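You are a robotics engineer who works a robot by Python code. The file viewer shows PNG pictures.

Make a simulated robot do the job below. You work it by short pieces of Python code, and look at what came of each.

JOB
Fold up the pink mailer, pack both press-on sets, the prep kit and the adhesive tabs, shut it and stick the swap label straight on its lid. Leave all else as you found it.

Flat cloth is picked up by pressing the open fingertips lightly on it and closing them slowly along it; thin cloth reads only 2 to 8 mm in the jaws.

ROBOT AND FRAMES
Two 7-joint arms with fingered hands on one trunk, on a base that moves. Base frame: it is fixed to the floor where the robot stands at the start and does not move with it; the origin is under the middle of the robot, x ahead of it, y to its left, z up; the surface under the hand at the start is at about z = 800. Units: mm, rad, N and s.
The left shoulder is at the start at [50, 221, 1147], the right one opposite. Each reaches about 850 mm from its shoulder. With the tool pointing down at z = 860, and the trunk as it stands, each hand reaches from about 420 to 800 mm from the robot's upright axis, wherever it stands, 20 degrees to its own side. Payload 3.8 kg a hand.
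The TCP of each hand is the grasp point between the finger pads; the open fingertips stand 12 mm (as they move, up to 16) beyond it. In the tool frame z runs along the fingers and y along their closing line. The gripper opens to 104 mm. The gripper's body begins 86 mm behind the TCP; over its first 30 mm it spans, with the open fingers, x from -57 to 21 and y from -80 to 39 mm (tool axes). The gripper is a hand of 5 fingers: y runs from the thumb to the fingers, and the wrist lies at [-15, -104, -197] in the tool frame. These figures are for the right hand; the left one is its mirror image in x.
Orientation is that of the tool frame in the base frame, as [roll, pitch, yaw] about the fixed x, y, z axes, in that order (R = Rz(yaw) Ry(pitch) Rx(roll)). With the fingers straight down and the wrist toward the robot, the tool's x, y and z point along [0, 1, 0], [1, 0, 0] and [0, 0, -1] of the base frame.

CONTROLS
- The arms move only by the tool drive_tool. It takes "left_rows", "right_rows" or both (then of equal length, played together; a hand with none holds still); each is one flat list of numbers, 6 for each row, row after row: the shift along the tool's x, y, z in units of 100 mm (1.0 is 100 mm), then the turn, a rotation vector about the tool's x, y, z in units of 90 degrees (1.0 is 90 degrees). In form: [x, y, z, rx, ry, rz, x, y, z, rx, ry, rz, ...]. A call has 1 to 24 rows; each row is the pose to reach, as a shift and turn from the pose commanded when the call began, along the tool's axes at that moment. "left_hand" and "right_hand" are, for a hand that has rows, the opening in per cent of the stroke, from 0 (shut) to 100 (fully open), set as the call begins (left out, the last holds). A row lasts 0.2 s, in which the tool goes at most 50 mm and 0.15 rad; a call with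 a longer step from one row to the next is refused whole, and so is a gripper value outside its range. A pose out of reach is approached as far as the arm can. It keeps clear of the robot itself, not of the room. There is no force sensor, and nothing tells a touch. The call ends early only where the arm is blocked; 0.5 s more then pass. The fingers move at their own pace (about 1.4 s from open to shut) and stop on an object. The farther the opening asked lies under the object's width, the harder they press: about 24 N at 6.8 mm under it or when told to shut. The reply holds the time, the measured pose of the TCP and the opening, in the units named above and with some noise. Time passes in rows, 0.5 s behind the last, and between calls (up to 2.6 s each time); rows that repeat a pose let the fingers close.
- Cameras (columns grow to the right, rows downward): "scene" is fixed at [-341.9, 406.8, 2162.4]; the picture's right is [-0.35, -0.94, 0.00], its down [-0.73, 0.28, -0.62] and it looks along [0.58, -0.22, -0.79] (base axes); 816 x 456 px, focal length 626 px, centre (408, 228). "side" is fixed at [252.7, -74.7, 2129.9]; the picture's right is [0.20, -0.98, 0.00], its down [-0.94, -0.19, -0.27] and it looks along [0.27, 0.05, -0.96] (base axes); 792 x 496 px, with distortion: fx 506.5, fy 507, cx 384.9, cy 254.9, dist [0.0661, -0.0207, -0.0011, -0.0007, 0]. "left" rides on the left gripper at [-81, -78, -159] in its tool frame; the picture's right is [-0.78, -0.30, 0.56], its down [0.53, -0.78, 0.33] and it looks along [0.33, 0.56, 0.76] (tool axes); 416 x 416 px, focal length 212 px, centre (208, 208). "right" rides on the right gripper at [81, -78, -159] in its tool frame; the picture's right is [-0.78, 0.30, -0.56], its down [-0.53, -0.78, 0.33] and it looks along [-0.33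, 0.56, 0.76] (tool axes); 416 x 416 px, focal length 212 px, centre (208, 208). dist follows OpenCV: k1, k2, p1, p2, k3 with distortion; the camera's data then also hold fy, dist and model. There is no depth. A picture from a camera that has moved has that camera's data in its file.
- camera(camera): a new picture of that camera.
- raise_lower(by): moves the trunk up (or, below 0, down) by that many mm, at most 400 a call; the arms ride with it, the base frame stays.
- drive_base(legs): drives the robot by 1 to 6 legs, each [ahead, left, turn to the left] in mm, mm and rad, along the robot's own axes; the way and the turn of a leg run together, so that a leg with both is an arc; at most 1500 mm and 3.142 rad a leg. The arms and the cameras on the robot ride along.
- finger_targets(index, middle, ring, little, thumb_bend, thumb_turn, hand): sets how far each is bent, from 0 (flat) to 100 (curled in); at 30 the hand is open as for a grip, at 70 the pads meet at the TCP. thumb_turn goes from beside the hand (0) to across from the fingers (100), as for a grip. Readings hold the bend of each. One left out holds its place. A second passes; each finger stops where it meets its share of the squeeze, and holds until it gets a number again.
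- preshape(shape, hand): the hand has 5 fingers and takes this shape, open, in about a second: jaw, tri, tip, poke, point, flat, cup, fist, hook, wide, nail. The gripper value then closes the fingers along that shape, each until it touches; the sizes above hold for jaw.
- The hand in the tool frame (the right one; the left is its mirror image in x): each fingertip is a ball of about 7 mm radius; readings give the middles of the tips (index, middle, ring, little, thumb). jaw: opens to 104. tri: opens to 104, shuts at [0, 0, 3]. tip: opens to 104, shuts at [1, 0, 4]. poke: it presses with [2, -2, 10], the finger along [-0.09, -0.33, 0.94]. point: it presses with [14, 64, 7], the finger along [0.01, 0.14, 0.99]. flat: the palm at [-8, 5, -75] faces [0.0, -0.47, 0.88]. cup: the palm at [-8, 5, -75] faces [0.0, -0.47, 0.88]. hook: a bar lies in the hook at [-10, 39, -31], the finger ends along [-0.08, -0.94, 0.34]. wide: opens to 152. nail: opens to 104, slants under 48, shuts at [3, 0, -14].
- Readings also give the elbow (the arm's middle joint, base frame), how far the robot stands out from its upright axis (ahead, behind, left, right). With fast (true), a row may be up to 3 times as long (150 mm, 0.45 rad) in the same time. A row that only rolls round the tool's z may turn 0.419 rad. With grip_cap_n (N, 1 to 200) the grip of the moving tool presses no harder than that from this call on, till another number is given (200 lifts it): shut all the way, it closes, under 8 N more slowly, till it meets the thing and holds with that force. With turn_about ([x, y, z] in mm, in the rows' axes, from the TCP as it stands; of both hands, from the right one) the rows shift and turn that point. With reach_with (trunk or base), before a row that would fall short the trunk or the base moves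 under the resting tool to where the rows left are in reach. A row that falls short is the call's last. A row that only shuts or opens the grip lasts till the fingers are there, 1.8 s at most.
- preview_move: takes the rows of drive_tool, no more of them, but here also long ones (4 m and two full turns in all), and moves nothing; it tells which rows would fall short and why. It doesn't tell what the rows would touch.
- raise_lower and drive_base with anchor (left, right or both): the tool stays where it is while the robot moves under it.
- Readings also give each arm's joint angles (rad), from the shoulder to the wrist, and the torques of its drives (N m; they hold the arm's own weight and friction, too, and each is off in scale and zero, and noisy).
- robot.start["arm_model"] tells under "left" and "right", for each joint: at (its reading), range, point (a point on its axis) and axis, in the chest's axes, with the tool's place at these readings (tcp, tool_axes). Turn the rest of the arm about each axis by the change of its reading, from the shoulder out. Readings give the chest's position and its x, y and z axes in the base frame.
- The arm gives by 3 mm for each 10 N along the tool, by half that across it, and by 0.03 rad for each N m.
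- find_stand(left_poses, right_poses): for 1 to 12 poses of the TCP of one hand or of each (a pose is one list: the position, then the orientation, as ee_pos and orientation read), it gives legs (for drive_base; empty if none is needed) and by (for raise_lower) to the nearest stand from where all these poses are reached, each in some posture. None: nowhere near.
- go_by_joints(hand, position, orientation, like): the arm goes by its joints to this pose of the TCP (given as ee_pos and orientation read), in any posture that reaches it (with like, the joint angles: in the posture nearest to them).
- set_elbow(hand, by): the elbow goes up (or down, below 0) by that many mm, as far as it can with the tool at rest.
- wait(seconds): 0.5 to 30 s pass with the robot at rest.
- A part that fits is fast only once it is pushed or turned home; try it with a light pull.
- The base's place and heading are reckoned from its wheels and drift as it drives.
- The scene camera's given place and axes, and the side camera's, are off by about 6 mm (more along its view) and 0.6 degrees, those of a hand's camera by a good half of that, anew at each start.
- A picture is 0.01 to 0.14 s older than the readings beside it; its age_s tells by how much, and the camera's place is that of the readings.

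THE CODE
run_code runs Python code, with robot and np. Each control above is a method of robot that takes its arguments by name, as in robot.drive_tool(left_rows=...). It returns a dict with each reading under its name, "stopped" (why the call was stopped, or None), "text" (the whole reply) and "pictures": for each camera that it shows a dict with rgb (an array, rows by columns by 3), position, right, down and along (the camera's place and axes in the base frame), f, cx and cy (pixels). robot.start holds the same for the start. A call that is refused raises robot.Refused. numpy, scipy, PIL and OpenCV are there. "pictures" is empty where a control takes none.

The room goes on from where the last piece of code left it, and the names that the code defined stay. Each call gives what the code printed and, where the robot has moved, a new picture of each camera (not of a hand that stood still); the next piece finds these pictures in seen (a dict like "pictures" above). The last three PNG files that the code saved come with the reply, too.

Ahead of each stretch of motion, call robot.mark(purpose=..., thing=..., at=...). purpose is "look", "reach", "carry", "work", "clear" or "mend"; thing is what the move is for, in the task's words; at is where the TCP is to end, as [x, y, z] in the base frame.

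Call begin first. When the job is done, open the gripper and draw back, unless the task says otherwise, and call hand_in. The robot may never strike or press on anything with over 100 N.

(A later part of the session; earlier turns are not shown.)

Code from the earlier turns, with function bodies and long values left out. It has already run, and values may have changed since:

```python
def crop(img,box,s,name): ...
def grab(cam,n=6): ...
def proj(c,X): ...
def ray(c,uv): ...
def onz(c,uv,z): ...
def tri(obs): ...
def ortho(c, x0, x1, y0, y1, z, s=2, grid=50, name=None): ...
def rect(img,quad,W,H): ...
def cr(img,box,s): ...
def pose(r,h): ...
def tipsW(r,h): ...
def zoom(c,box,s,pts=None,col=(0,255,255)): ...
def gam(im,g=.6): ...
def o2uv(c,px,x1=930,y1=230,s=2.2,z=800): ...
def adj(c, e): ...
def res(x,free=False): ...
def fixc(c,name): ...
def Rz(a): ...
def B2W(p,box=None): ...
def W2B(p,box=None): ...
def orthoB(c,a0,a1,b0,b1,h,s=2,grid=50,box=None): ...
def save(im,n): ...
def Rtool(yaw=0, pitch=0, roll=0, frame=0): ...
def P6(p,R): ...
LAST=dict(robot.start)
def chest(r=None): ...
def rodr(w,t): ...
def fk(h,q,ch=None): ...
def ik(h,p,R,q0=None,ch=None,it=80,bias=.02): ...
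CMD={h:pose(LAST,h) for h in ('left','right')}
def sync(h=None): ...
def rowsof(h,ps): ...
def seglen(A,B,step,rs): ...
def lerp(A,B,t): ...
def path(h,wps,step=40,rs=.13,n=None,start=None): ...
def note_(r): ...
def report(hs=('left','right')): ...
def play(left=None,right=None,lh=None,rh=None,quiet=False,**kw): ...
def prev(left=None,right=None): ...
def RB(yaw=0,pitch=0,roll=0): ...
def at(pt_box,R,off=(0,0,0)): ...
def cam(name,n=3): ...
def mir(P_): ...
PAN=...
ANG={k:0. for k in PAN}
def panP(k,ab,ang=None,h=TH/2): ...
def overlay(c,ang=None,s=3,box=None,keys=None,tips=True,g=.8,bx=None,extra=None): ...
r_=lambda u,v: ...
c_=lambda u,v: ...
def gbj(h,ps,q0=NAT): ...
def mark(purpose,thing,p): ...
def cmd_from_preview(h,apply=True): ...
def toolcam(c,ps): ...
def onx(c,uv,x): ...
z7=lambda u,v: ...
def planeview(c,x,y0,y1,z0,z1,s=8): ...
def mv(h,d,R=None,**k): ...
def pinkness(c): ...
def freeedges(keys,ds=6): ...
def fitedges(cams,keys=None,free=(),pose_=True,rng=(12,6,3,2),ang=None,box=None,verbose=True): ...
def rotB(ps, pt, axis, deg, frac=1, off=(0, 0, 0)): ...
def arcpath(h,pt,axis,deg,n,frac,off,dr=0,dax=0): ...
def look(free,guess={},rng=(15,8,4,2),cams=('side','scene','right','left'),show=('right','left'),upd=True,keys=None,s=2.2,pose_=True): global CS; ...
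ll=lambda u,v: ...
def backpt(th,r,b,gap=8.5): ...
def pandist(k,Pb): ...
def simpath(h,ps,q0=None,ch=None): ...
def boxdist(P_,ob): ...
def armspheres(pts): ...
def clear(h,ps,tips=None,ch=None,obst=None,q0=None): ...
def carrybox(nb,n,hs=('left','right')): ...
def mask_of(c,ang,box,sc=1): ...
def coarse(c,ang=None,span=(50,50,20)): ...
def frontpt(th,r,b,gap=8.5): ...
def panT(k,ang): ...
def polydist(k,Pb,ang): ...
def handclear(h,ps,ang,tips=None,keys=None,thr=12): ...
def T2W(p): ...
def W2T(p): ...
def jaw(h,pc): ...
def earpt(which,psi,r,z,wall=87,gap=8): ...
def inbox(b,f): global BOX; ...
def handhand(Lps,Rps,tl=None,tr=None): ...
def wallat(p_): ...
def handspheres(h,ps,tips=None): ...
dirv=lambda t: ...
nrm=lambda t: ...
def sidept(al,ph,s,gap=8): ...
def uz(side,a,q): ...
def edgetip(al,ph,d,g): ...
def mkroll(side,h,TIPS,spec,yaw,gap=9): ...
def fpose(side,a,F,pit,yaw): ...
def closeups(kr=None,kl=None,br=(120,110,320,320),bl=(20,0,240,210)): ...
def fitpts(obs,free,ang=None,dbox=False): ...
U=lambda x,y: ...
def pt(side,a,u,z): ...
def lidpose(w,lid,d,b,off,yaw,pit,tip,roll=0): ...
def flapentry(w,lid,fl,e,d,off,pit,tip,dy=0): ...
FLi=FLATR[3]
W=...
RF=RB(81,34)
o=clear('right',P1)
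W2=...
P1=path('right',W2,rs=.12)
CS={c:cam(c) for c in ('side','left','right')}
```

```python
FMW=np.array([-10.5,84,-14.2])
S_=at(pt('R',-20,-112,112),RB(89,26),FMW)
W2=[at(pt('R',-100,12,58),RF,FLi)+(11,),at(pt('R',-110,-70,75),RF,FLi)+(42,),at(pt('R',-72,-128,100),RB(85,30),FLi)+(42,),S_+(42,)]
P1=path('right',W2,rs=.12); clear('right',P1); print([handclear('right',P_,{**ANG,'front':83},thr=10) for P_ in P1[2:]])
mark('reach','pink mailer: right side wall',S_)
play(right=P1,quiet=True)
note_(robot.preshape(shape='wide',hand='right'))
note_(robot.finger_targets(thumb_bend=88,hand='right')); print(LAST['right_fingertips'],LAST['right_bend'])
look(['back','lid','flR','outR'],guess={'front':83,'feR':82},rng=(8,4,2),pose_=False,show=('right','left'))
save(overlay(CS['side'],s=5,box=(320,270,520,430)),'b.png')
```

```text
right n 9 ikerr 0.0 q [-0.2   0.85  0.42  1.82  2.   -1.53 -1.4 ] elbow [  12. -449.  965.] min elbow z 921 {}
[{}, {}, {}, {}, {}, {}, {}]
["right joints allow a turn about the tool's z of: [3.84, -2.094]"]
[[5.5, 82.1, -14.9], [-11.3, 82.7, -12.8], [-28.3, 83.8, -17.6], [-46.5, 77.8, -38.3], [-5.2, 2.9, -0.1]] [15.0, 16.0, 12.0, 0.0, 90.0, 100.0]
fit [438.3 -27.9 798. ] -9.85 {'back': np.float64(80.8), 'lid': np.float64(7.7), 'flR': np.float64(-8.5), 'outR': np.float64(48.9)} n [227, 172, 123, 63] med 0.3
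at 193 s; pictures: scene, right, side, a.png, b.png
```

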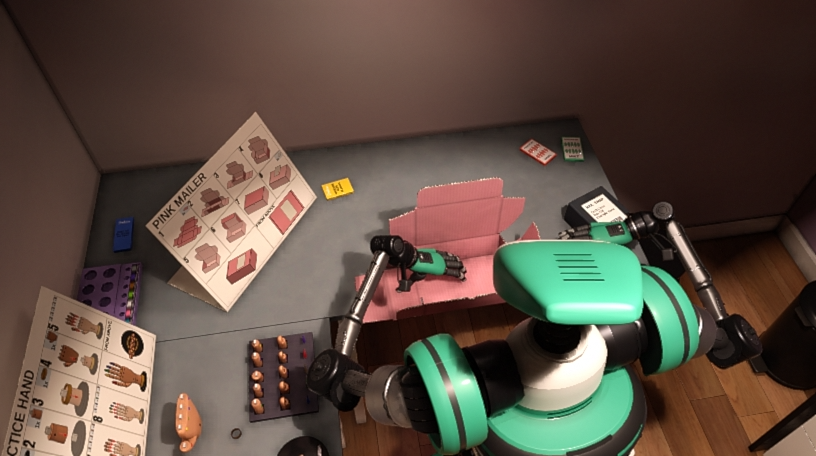

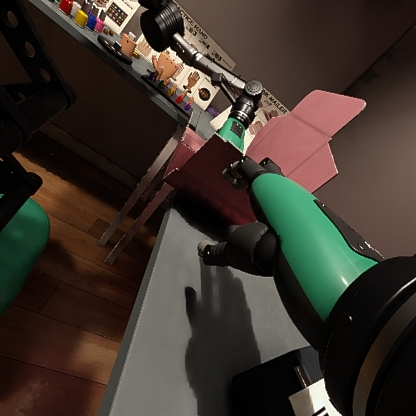

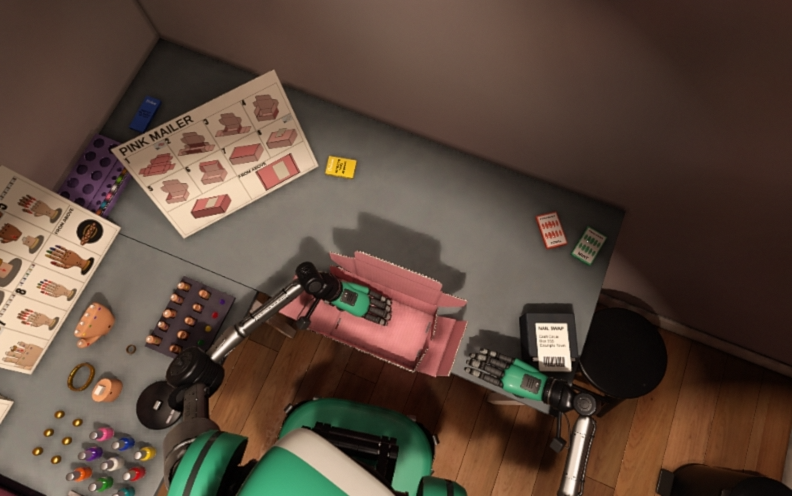

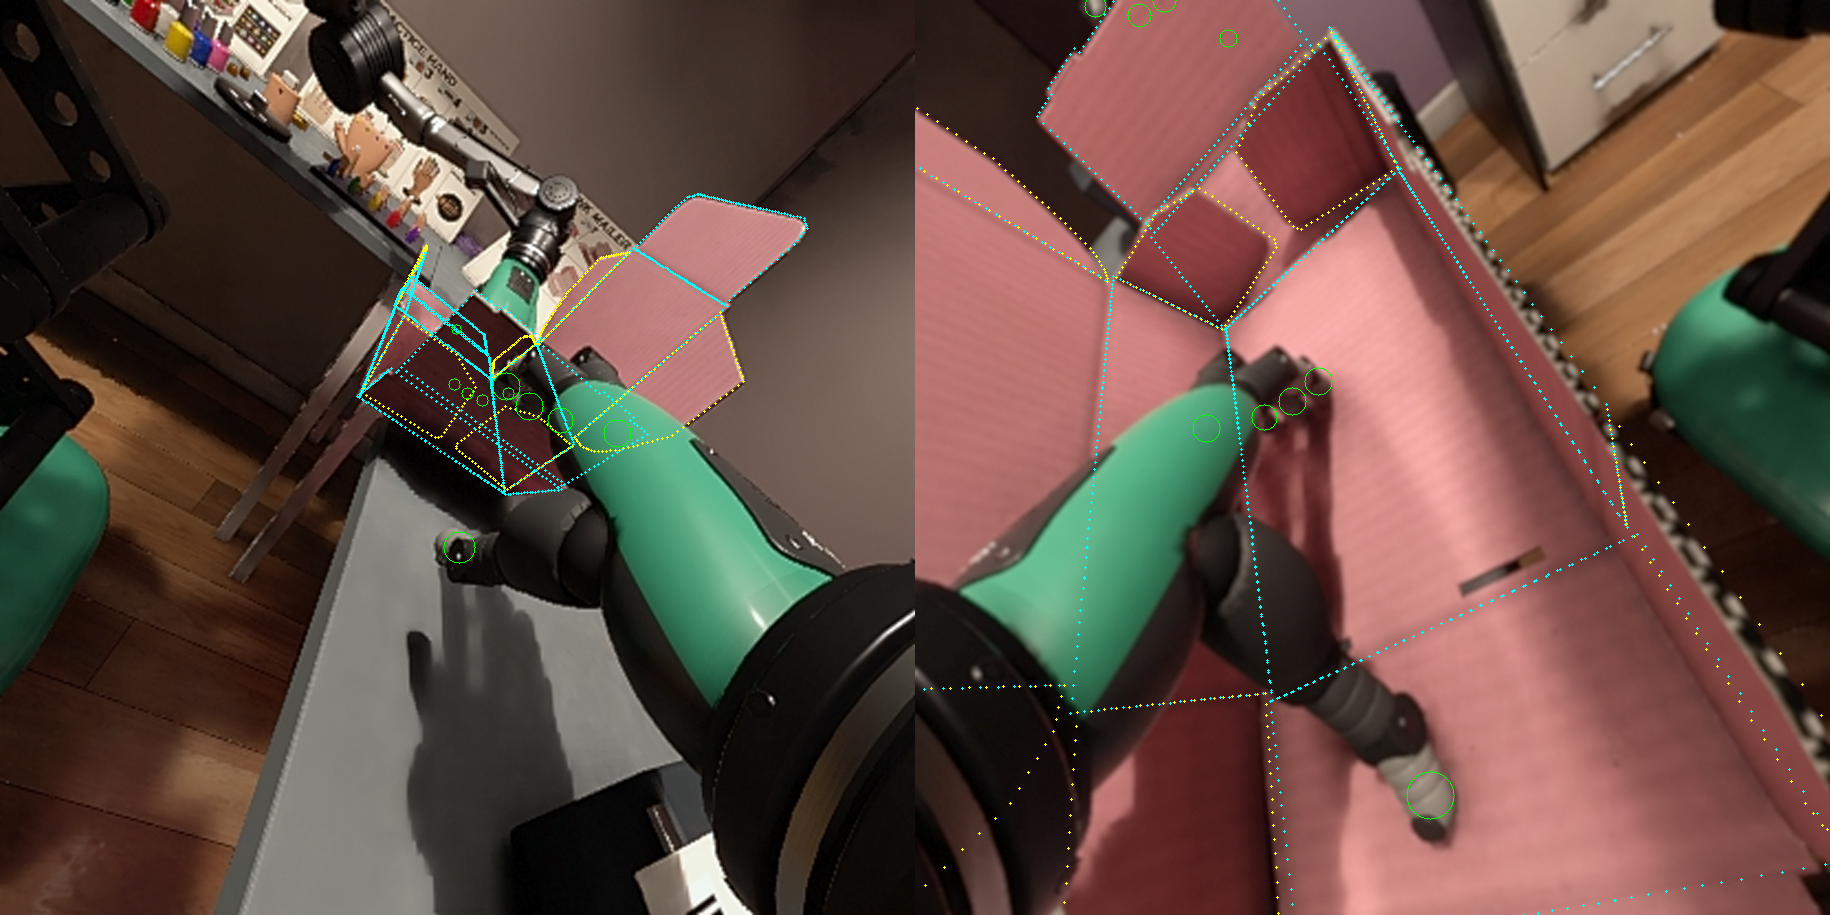

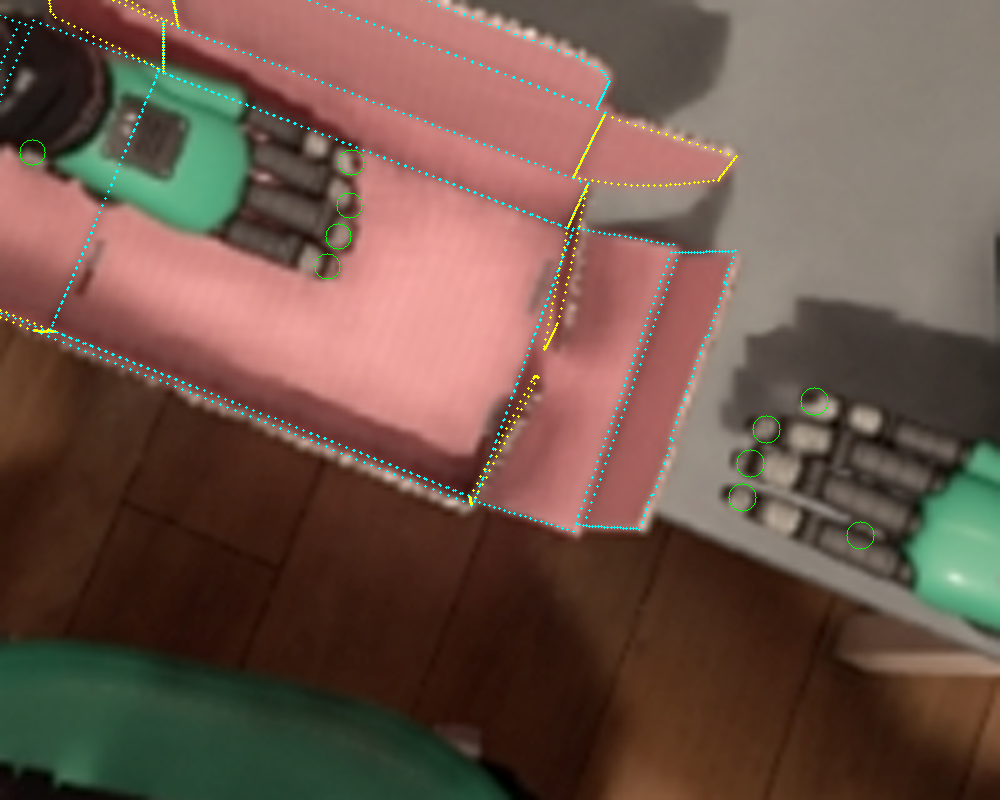

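```python
CS={c:cam(c) for c in ('side','scene','right','left')}
save(np.hstack([overlay(CS[c],s=2.2) for c in ('right','left')]),'a.png')
save(overlay(CS['side'],s=4,box=(230,150,480,330),g=.8),'b.png')
save(overlay(CS['scene'],s=4,box=(330,120,600,320),g=.8),'c.png')
print(PAN)
```

```text
{'base': (None, None, None, [(-74.2, -118.5), (74.2, -118.5), (74.2, 118.5), (-74.2, 118.5)]), 'front': ('base', (-74.2, 0), (0, 1), [(-74.2, -115.5), (-147.5, -115.5), (-147.5, 115.5), (-74.2, 115.5)]), 'back': ('base', (74.2, 0), (0, -1), [(74.2, -115.5), (146.8, -115.5), (146.8, 115.5), (74.2, 115.5)]), 'lid': ('back', (146.8, 0), (0, -1), [(146.8, -107.5), (290.7, -107.5), (290.7, 107.5), (146.8, 107.5)]), 'tuck': ('lid', (290.7, 0), (0, -1), [(290.7, -103), (342, -103), (354, -98), (359.5, -86), (359.5, 86), (354, 98), (342, 103), (290.7, 103)]), 'feL': ('front', (0, 115.5), (1, 0), [(-77, 115.5), (-77, 182), (-81, 185), (-130.5, 185), (-143, 160), (-145.5, 115.5)]), 'beL': ('back', (0, 115.5), (1, 0), [(77, 115.5), (77, 182), (81, 185), (130, 185), (142.5, 160), (145, 115.5)]), 'outL': ('base', (0, 118.5), (1, 0), [(-75.5, 118.5), (-75.5, 192), (75.5, 192), (75.5, 118.5)]), 'spL': ('outL', (0, 192), (1, 0), [(-71.5, 192), (-71.5, 199), (71.5, 199), (71.5, 192)]), 'inL': ('spL', (0, 199), (1, 0), [(-71.5, 199), (-69, 269.5), (-53, 269.5), (-52, 272), (-26, 272), (-25, 269.5), (25, 269.5), (26, 272), (52, 272), (53, 269.5), (69, 269.5), (71.5, 199)]), 'flL': ('lid', (0, 107.5), (1, 0), [(149.5, 107.5), (151, 120), (159, 136), (176, 151), (211, 171.5), (263, 171.5), (285, 107.5)]), 'feR': ('front', (0, -115.5), (-1, 0), [(-77, -115.5), (-77, -182), (-81, -185), (-130.5, -185), (-143, -160), (-145.5, -115.5)]), 'beR': ('back', (0, -115.5), (-1, 0), [(77, -115.5), (77, -182), (81,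 -185), (130, -185), (142.5, -160), (145, -115.5)]), 'outR': ('base', (0, -118.5), (-1, 0), [(-75.5, -118.5), (-75.5, -192), (75.5, -192), (75.5, -118.5)]), 'spR': ('outR', (0, -192), (-1, 0), [(-71.5, -192), (-71.5, -199), (71.5, -199), (71.5, -192)]), 'inR': ('spR', (0, -199), (-1, 0), [(-71.5, -199), (-69, -269.5), (-53, -269.5), (-52, -272), (-26, -272), (-25, -269.5), (25, -269.5), (26, -272), (52, -272), (53, -269.5), (69, -269.5), (71.5, -199)]), 'flR': ('lid', (0, -107.5), (-1, 0), [(149.5, -107.5), (151, -120), (159, -136), (176, -151), (211, -171.5), (263, -171.5), (285, -107.5)])}
at 193 s; pictures: a.png, b.png, c.png
```

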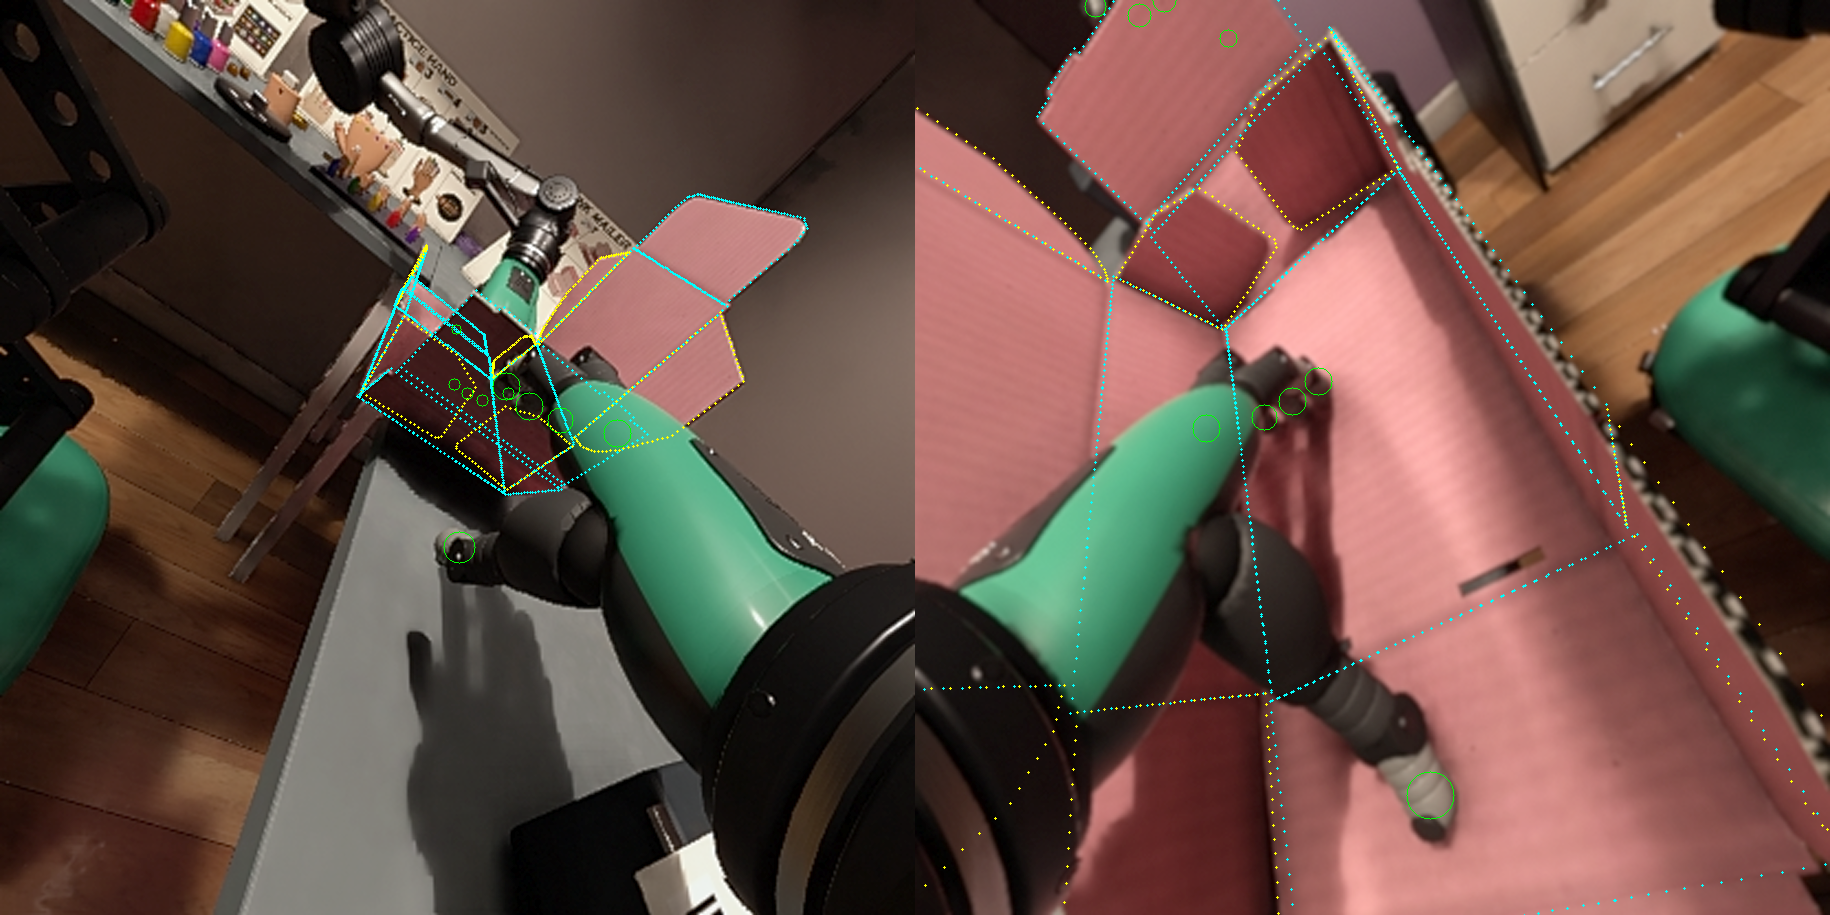

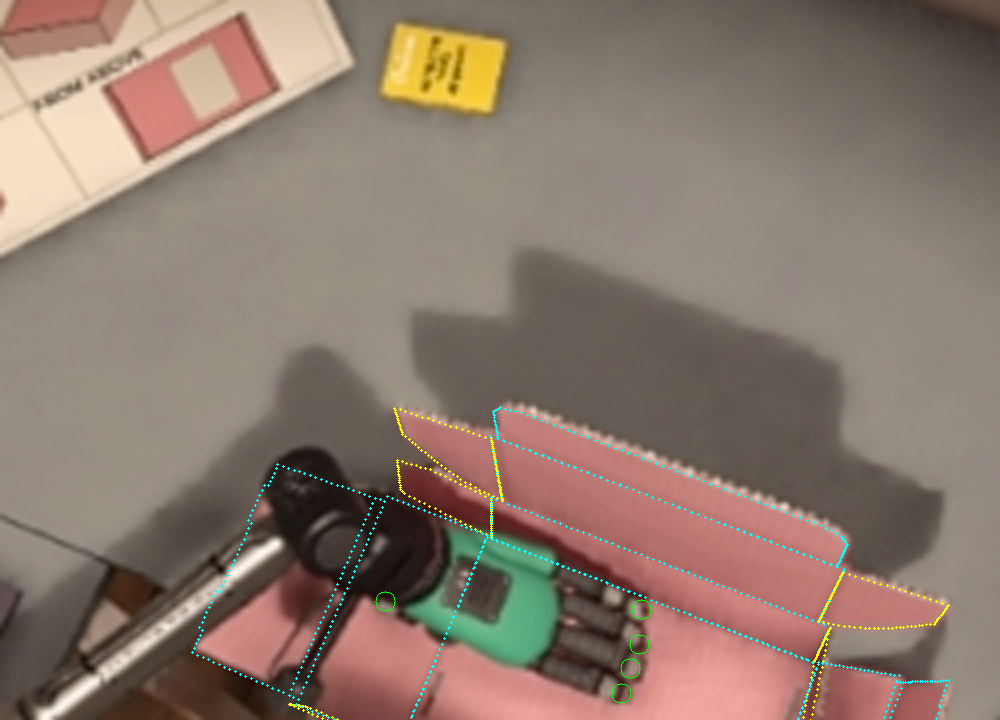

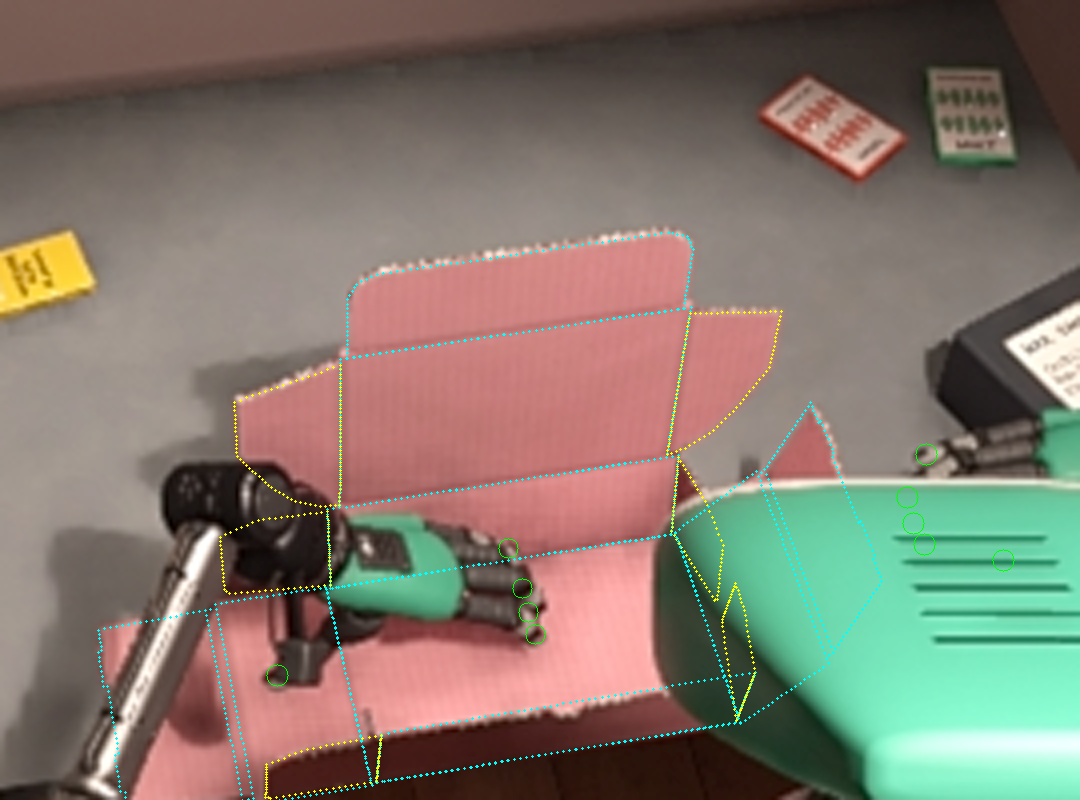

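```python
TIPS=np.array(LAST['right_fingertips'])
spec=[(49,25,56,27,-18),(60,32,56,30,-16),(70,44,56,32,-14),(78,54,56,32,-12),(84,64,56,31,-12),(87,78,56,28,-12),(88,92,56,24,-12)]
ROLL=mkroll('R','right',TIPS,spec,89)
ps=path('right',ROLL,step=14)
o=clear('right',ps,tips=TIPS); print(handhand([CMD['left']]*len(ps),ps))
prev(right=ps[::max(1,len(ps)//20+1)])
```

```text
49 25 F [-18. -76. 114.] T [ -25. -141.   66.] {'inR': (-0.0, 23)}
60 32 F [-16. -45. 128.] T [ -23. -108.   77.] {'inR': (0.0, 23)}
70 44 F [-14. -10. 132.] T [-21. -71.  79.] {'inR': (0.1, 23)}
78 54 F [-12.  17. 127.] T [-19. -44.  74.] {'outR': (19.3, 38), 'spR': (19.3, 38), 'inR': (0.1, 23)}
84 64 F [-12.  38. 118.] T [-19. -24.  66.] {'feR': (8.7, 38), 'outR': (7.7, 38), 'spR': (9.0, 38), 'inR': (0.1, 23)}
87 78 F [-12.  52. 103.] T [-19. -12.  55.] {'feR': (-2.3, 38), 'beR': (23.5, 38), 'outR': (0.5, 38), 'spR': (12.4, 38), 'inR': (0.1, 23)}
88 92 F [-12.  58.  88.] T [-19.  -9.  44.] {'feR': (-5.1, 38), 'beR': (21.5, 38), 'outR': (-1.2, 38), 'spR': (17.2, 39), 'inR': (0.1, 23)}
right n 14 ikerr 0.0 q [ 0.06  0.77 -0.06  2.02  1.7  -1.22 -1.11] elbow [  61. -421.  934.] min elbow z 931 {('table', 'hand'): (36, 13, 38)}
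84
every row is in reach
at 193 s; pictures: scene, side
```

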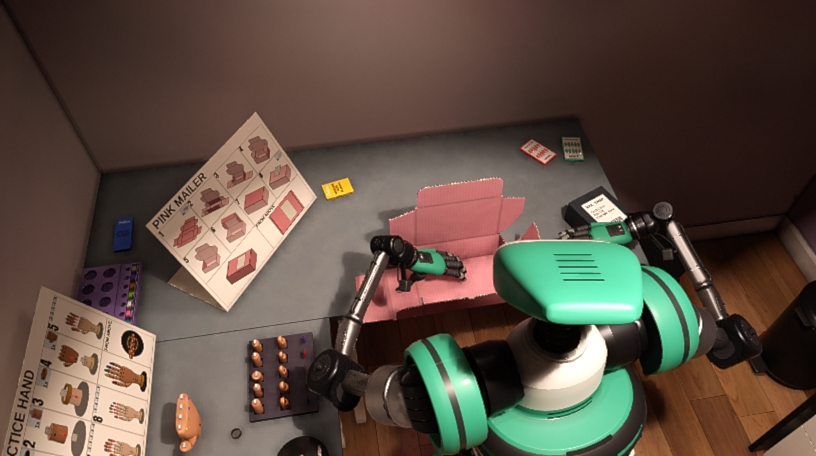

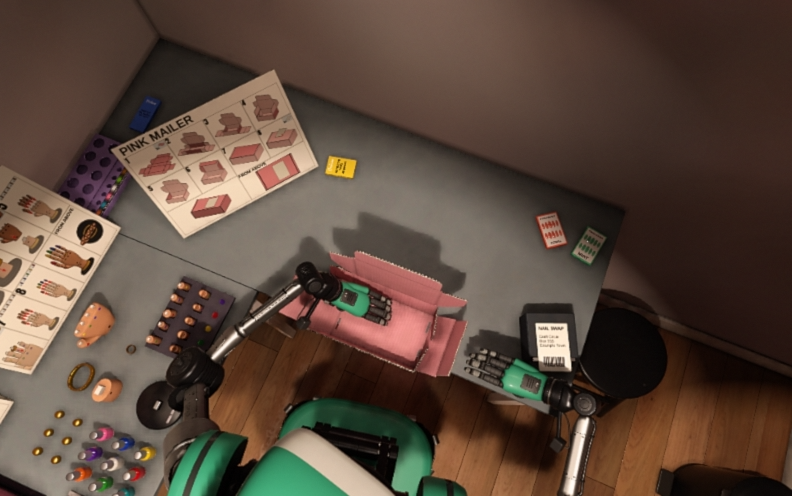

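```python
mark('work','right side wall of the mailer',ROLL[4])
play(right=path('right',ROLL[:5],step=15))
look(['outR','spR','inR','front','back','lid'],guess={'outR':84,'spR':32,'inR':32},show=None,rng=(12,6,3,2))
closeups()
save(overlay(CS['side'],s=6,box=(360,260,500,400),g=.8),'b.png')
```

```text
["right joints allow a turn about the tool's z of: [1.571, -2.443]"]
right box [ -24.1 -143.4   64.1] err(box ax) [ 0.3  1.  -0. ] rot [0.2 0.1 0.2] open 68.4 q [-0.    0.75  0.05  2.    1.85 -1.25 -1.2 ] tq [5.45, 6.1, 5.65, 4.48, 0.98, 0.33, -0.08]
   tips box [[-28.7, -80.8, 119.3], [-11.8, -79.4, 117.8], [5.1, -81.2, 122.4], [23.2, -97.3, 137.0], [-19.3, -141.7, 63.4]] bend [15.0, 16.0, 13.0, 0.0, 93.0, 100.0]
fit [438.4 -27.4 798. ] -9.93 {'outR': np.float64(92.1), 'spR': np.float64(60.8), 'inR': np.float64(-11.4), 'front': np.float64(82.9), 'back': np.float64(77.6), 'lid': np.float64(6.6)} n [172, 150, 93, 86] med 0.27
at 195 s; pictures: scene, right, side, a.png, b.png
```

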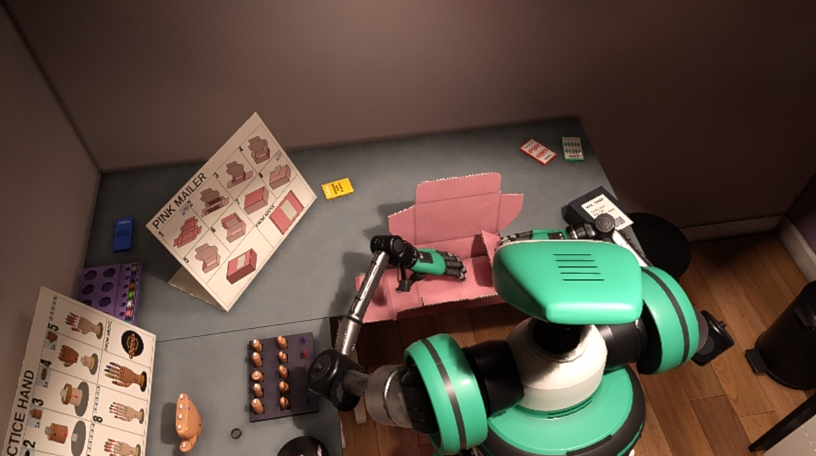

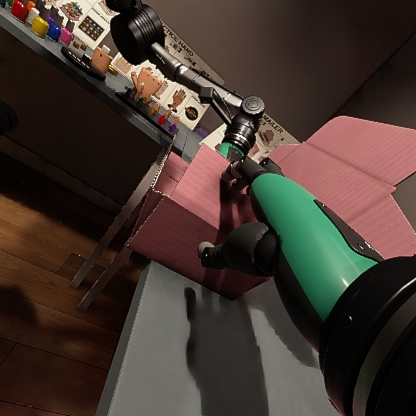

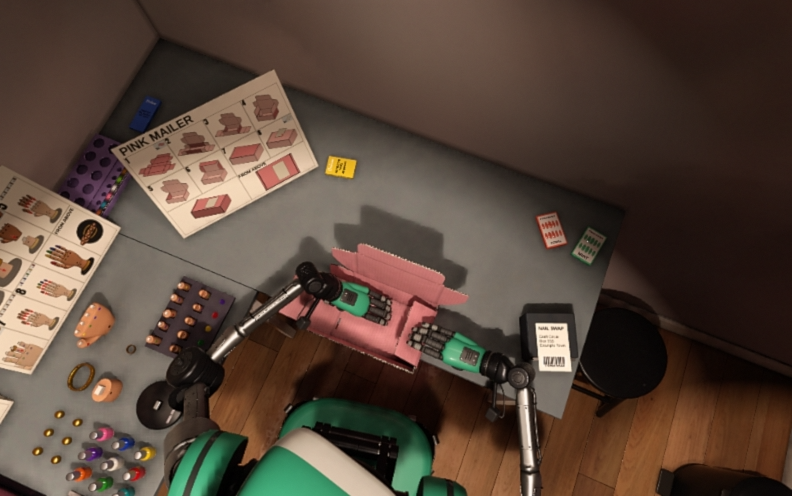

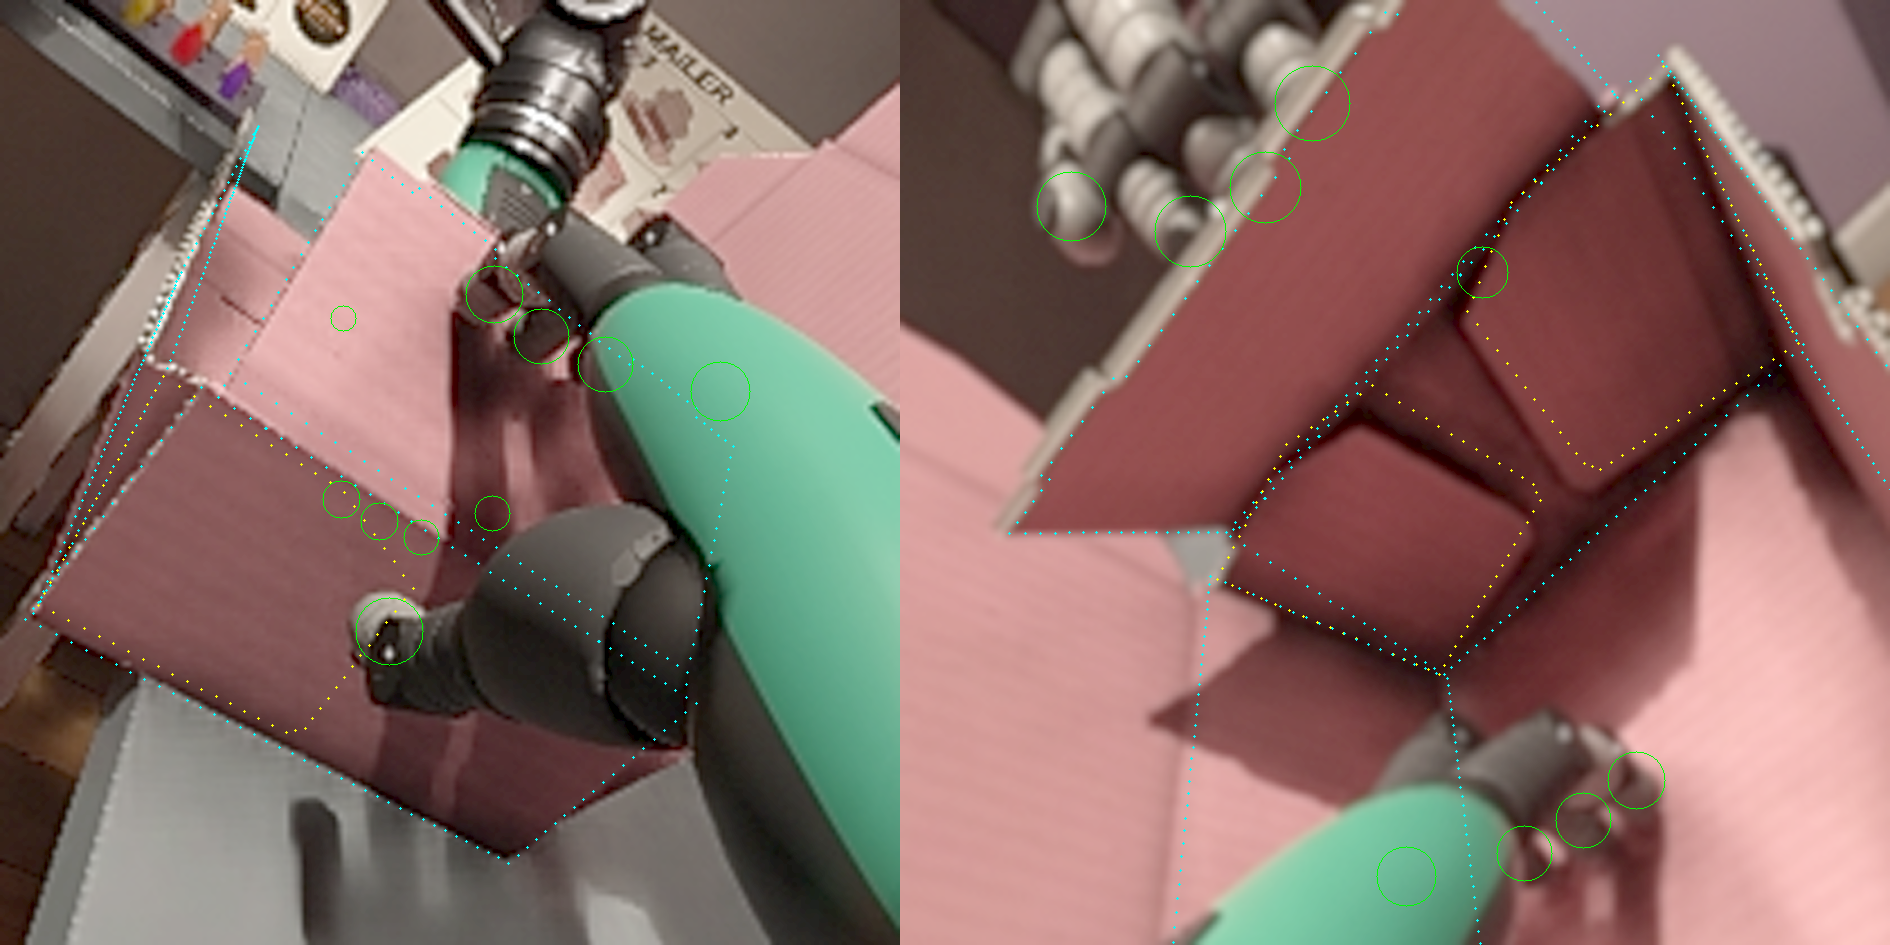

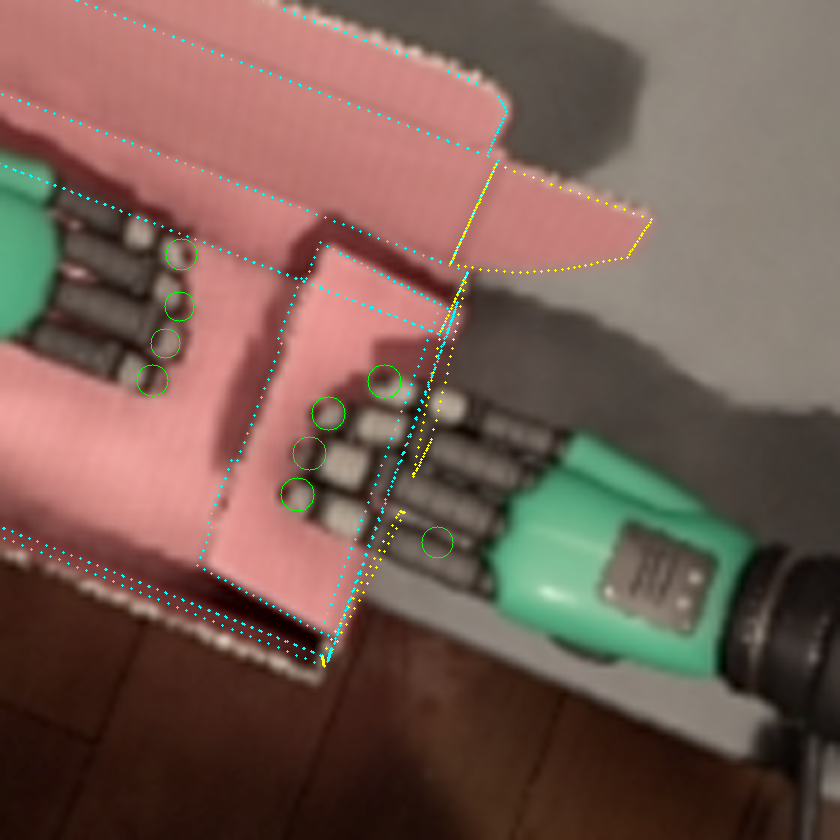

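```python
ANG.update(spR=26,inR=26,outR=90,feR=92,beR=92,front=80)
nb,na=fitedges([CS[c] for c in ('side','scene','right')],free=['outR','inR','front','back','lid'],rng=(6,3,2))
ANG.update(na)
save(np.hstack([zoom(CS['left'],(60,0,240,180),5) if False else overlay(CS['left'],s=5,box=(50,0,240,180),g=.5,keys=['feR','beR','inR','front']),overlay(CS['right'],s=5,box=(120,130,270,310),g=.5,keys=['feR','inR','front','outR'])]),'a.png')
for k in ('feR','beR'):
    Q=panP(k,PAN[k][3]); Q[:,1]=118.5-abs(Q[:,1]); print(k,Q.round(1).tolist())
for k in ('spR',):
    Q=panP(k,PAN[k][3]); Q[:,1]=118.5-abs(Q[:,1]); print(k,Q.round(1).tolist())
```

```text
fit [437.8 -27.4 798. ] -9.98 {'outR': np.float64(91.6), 'inR': np.float64(22.4), 'front': np.float64(80.6), 'back': np.float64(77.6), 'lid': np.float64(6.5)} n [185, 156, 105] med 0.26
feR [[-74.7, 3.0, 3.6], [-9.1, 5.3, 14.5], [-6.8, 5.4, 18.9], [-14.9, 5.4, 67.8], [-41.6, 4.6, 76.0], [-85.9, 3.0, 71.2]]
beR [[74.8, 3.0, 3.6], [9.9, 5.3, 17.8], [7.8, 5.4, 22.4], [18.3, 5.4, 70.2], [45.4, 4.6, 77.1], [89.3, 3.0, 70.0]]
spR [[-71.5, 2.1, 74.3], [-71.5, 5.3, 80.5], [71.5, 5.3, 80.5], [71.5, 2.1, 74.3]]
at 195 s; pictures: a.png
```

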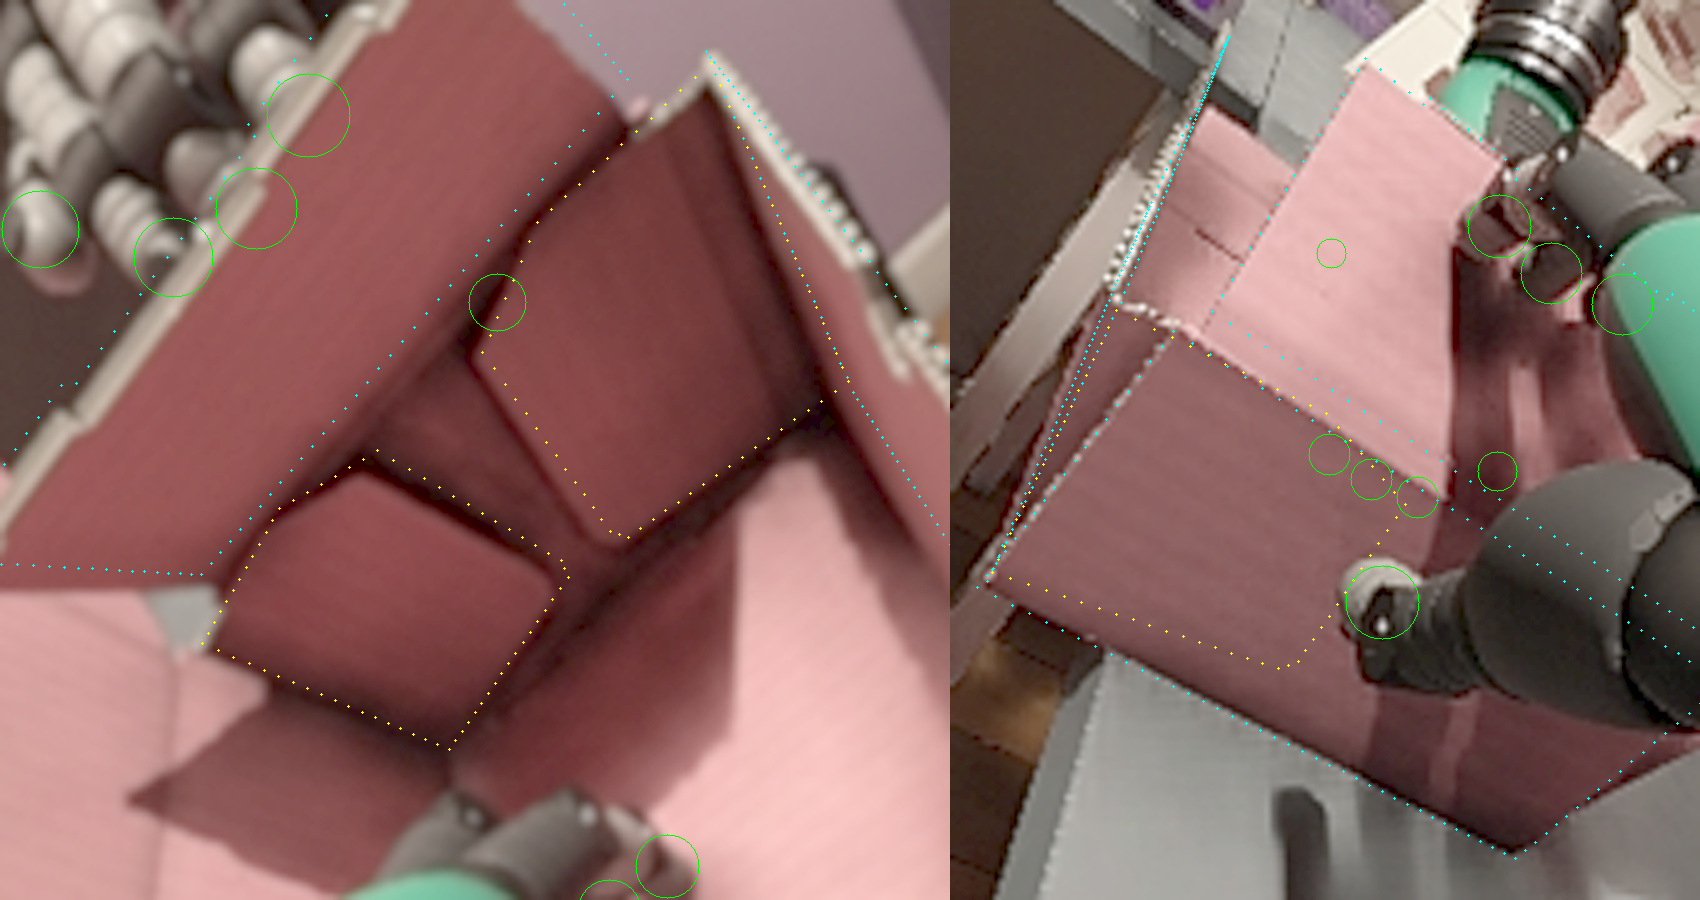

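```python
TIPS=np.array(LAST['right_fingertips']); print(TIPS)
ANG.update(spR=26,inR=26)
spec=[(90,66,52,32,-12),(89,80,53,32,-12),(89,95,54,27,-12),(89,104,58,18,-12)]
ROLL=mkroll('R','right',TIPS,spec,89)
ps=path('right',ROLL,step=10)
o=clear('right',ps,tips=TIPS); print(handhand([CMD['left']]*len(ps),ps))
```

```text
[[  5.5  82.1 -14.9]
 [-11.3  82.7 -12.8]
 [-28.3  83.8 -17.6]
 [-46.5  77.8 -38.3]
 [ -4.8   1.2   1.5]]
90 66 F [-12.  48. 110.] T [-20. -14.  54.] {'feR': (9.9, 38), 'outR': (4.8, 38), 'spR': (15.2, 38), 'inR': (0.1, 23)}
89 80 F [-12.  53.  99.] T [-20.  -8.  44.] {'feR': (4.1, 38), 'outR': (-1.8, 38), 'spR': (20.2, 39), 'inR': (0.1, 23)}
89 95 F [-12.  58.  85.] T [-20.  -8.  35.] {'feR': (3.8, 38), 'beR': (23.3, 38), 'outR': (-1.9, 38), 'spR': (15.3, 21), 'inR': (0.1, 23)}
89 104 F [-12.  63.  75.] T [-20. -10.  36.] {'feR': (6.3, 38), 'beR': (24.7, 38), 'outR': (0.7, 38), 'spR': (16.5, 21), 'inR': (0.1, 23)}
right n 5 ikerr 0.0 q [ 0.11  0.81 -0.13  2.05  1.61 -1.21 -1.01] elbow [  72. -430.  942.] min elbow z 923 {('table', 'hand'): (27, 3, 38)}
72
at 195 s; pictures: none, as the robot has not moved
```

```python
spec=[(90,66,52,31,-12),(89,80,53,30,-12),(89,95,54,24.5,-12),(89,104,58,17.5,-12)]
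ROLL=mkroll('R','right',TIPS,spec,89)
mark('work','right inner wall of the mailer',ROLL[-1])
play(right=path('right',ROLL,step=9))
ANG.update(spR=52,inR=52)
look(['outR','inR','front','back','lid'],guess={'outR':89},show=None,rng=(10,6,3,2))
closeups()
save(overlay(CS['side'],s=6,box=(360,260,500,400),g=.8),'b.png')
```

```text
90 66 F [-12.  48. 110.] T [-20. -15.  56.] {'feR': (10.9, 38), 'outR': (5.7, 38), 'spR': (14.9, 38), 'inR': (0.1, 23)}
89 80 F [-12.  53.  99.] T [-20. -10.  46.] {'feR': (6.0, 38), 'outR': (0.1, 38), 'spR': (20.0, 39), 'inR': (0.1, 23)}
89 95 F [-12.  58.  85.] T [-20. -10.  38.] {'feR': (5.9, 38), 'beR': (24.8, 38), 'outR': (0.2, 38), 'spR': (17.5, 21), 'inR': (0.1, 23)}
89 104 F [-12.  63.  75.] T [-20. -11.  36.] {'feR': (6.7, 38), 'beR': (25.0, 38), 'outR': (1.0, 38), 'spR': (16.9, 21), 'inR': (0.1, 23)}
["right joints allow a turn about the tool's z of: [2.443, -2.618]"]
right box [ -24.6 -128.6   38.1] err(box ax) [0.1 2.  0.6] rot [ 0.5 -0.4  0.1] open 69.4 q [ 0.11  0.81 -0.13  2.05  1.6  -1.21 -1.01] tq [4.87, 6.45, 5.43, 4.04, 0.21, 0.13, -0.14]
   tips box [[-29.7, -54.7, 77.9], [-12.5, -53.4, 77.3], [4.6, -54.8, 80.9], [22.5, -67.2, 98.9], [-19.7, -127.1, 37.1]] bend [14.0, 15.0, 13.0, 0.0, 92.0, 100.0]
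fit [437.8 -27.2 798. ] -9.96 {'outR': np.float64(93.6), 'inR': np.float64(43.2), 'front': np.float64(82.8), 'back': np.float64(77.3), 'lid': np.float64(7.4)} n [179, 151, 95, 77] med 0.29
at 197 s; pictures: scene, right, side, a.png, b.png
```

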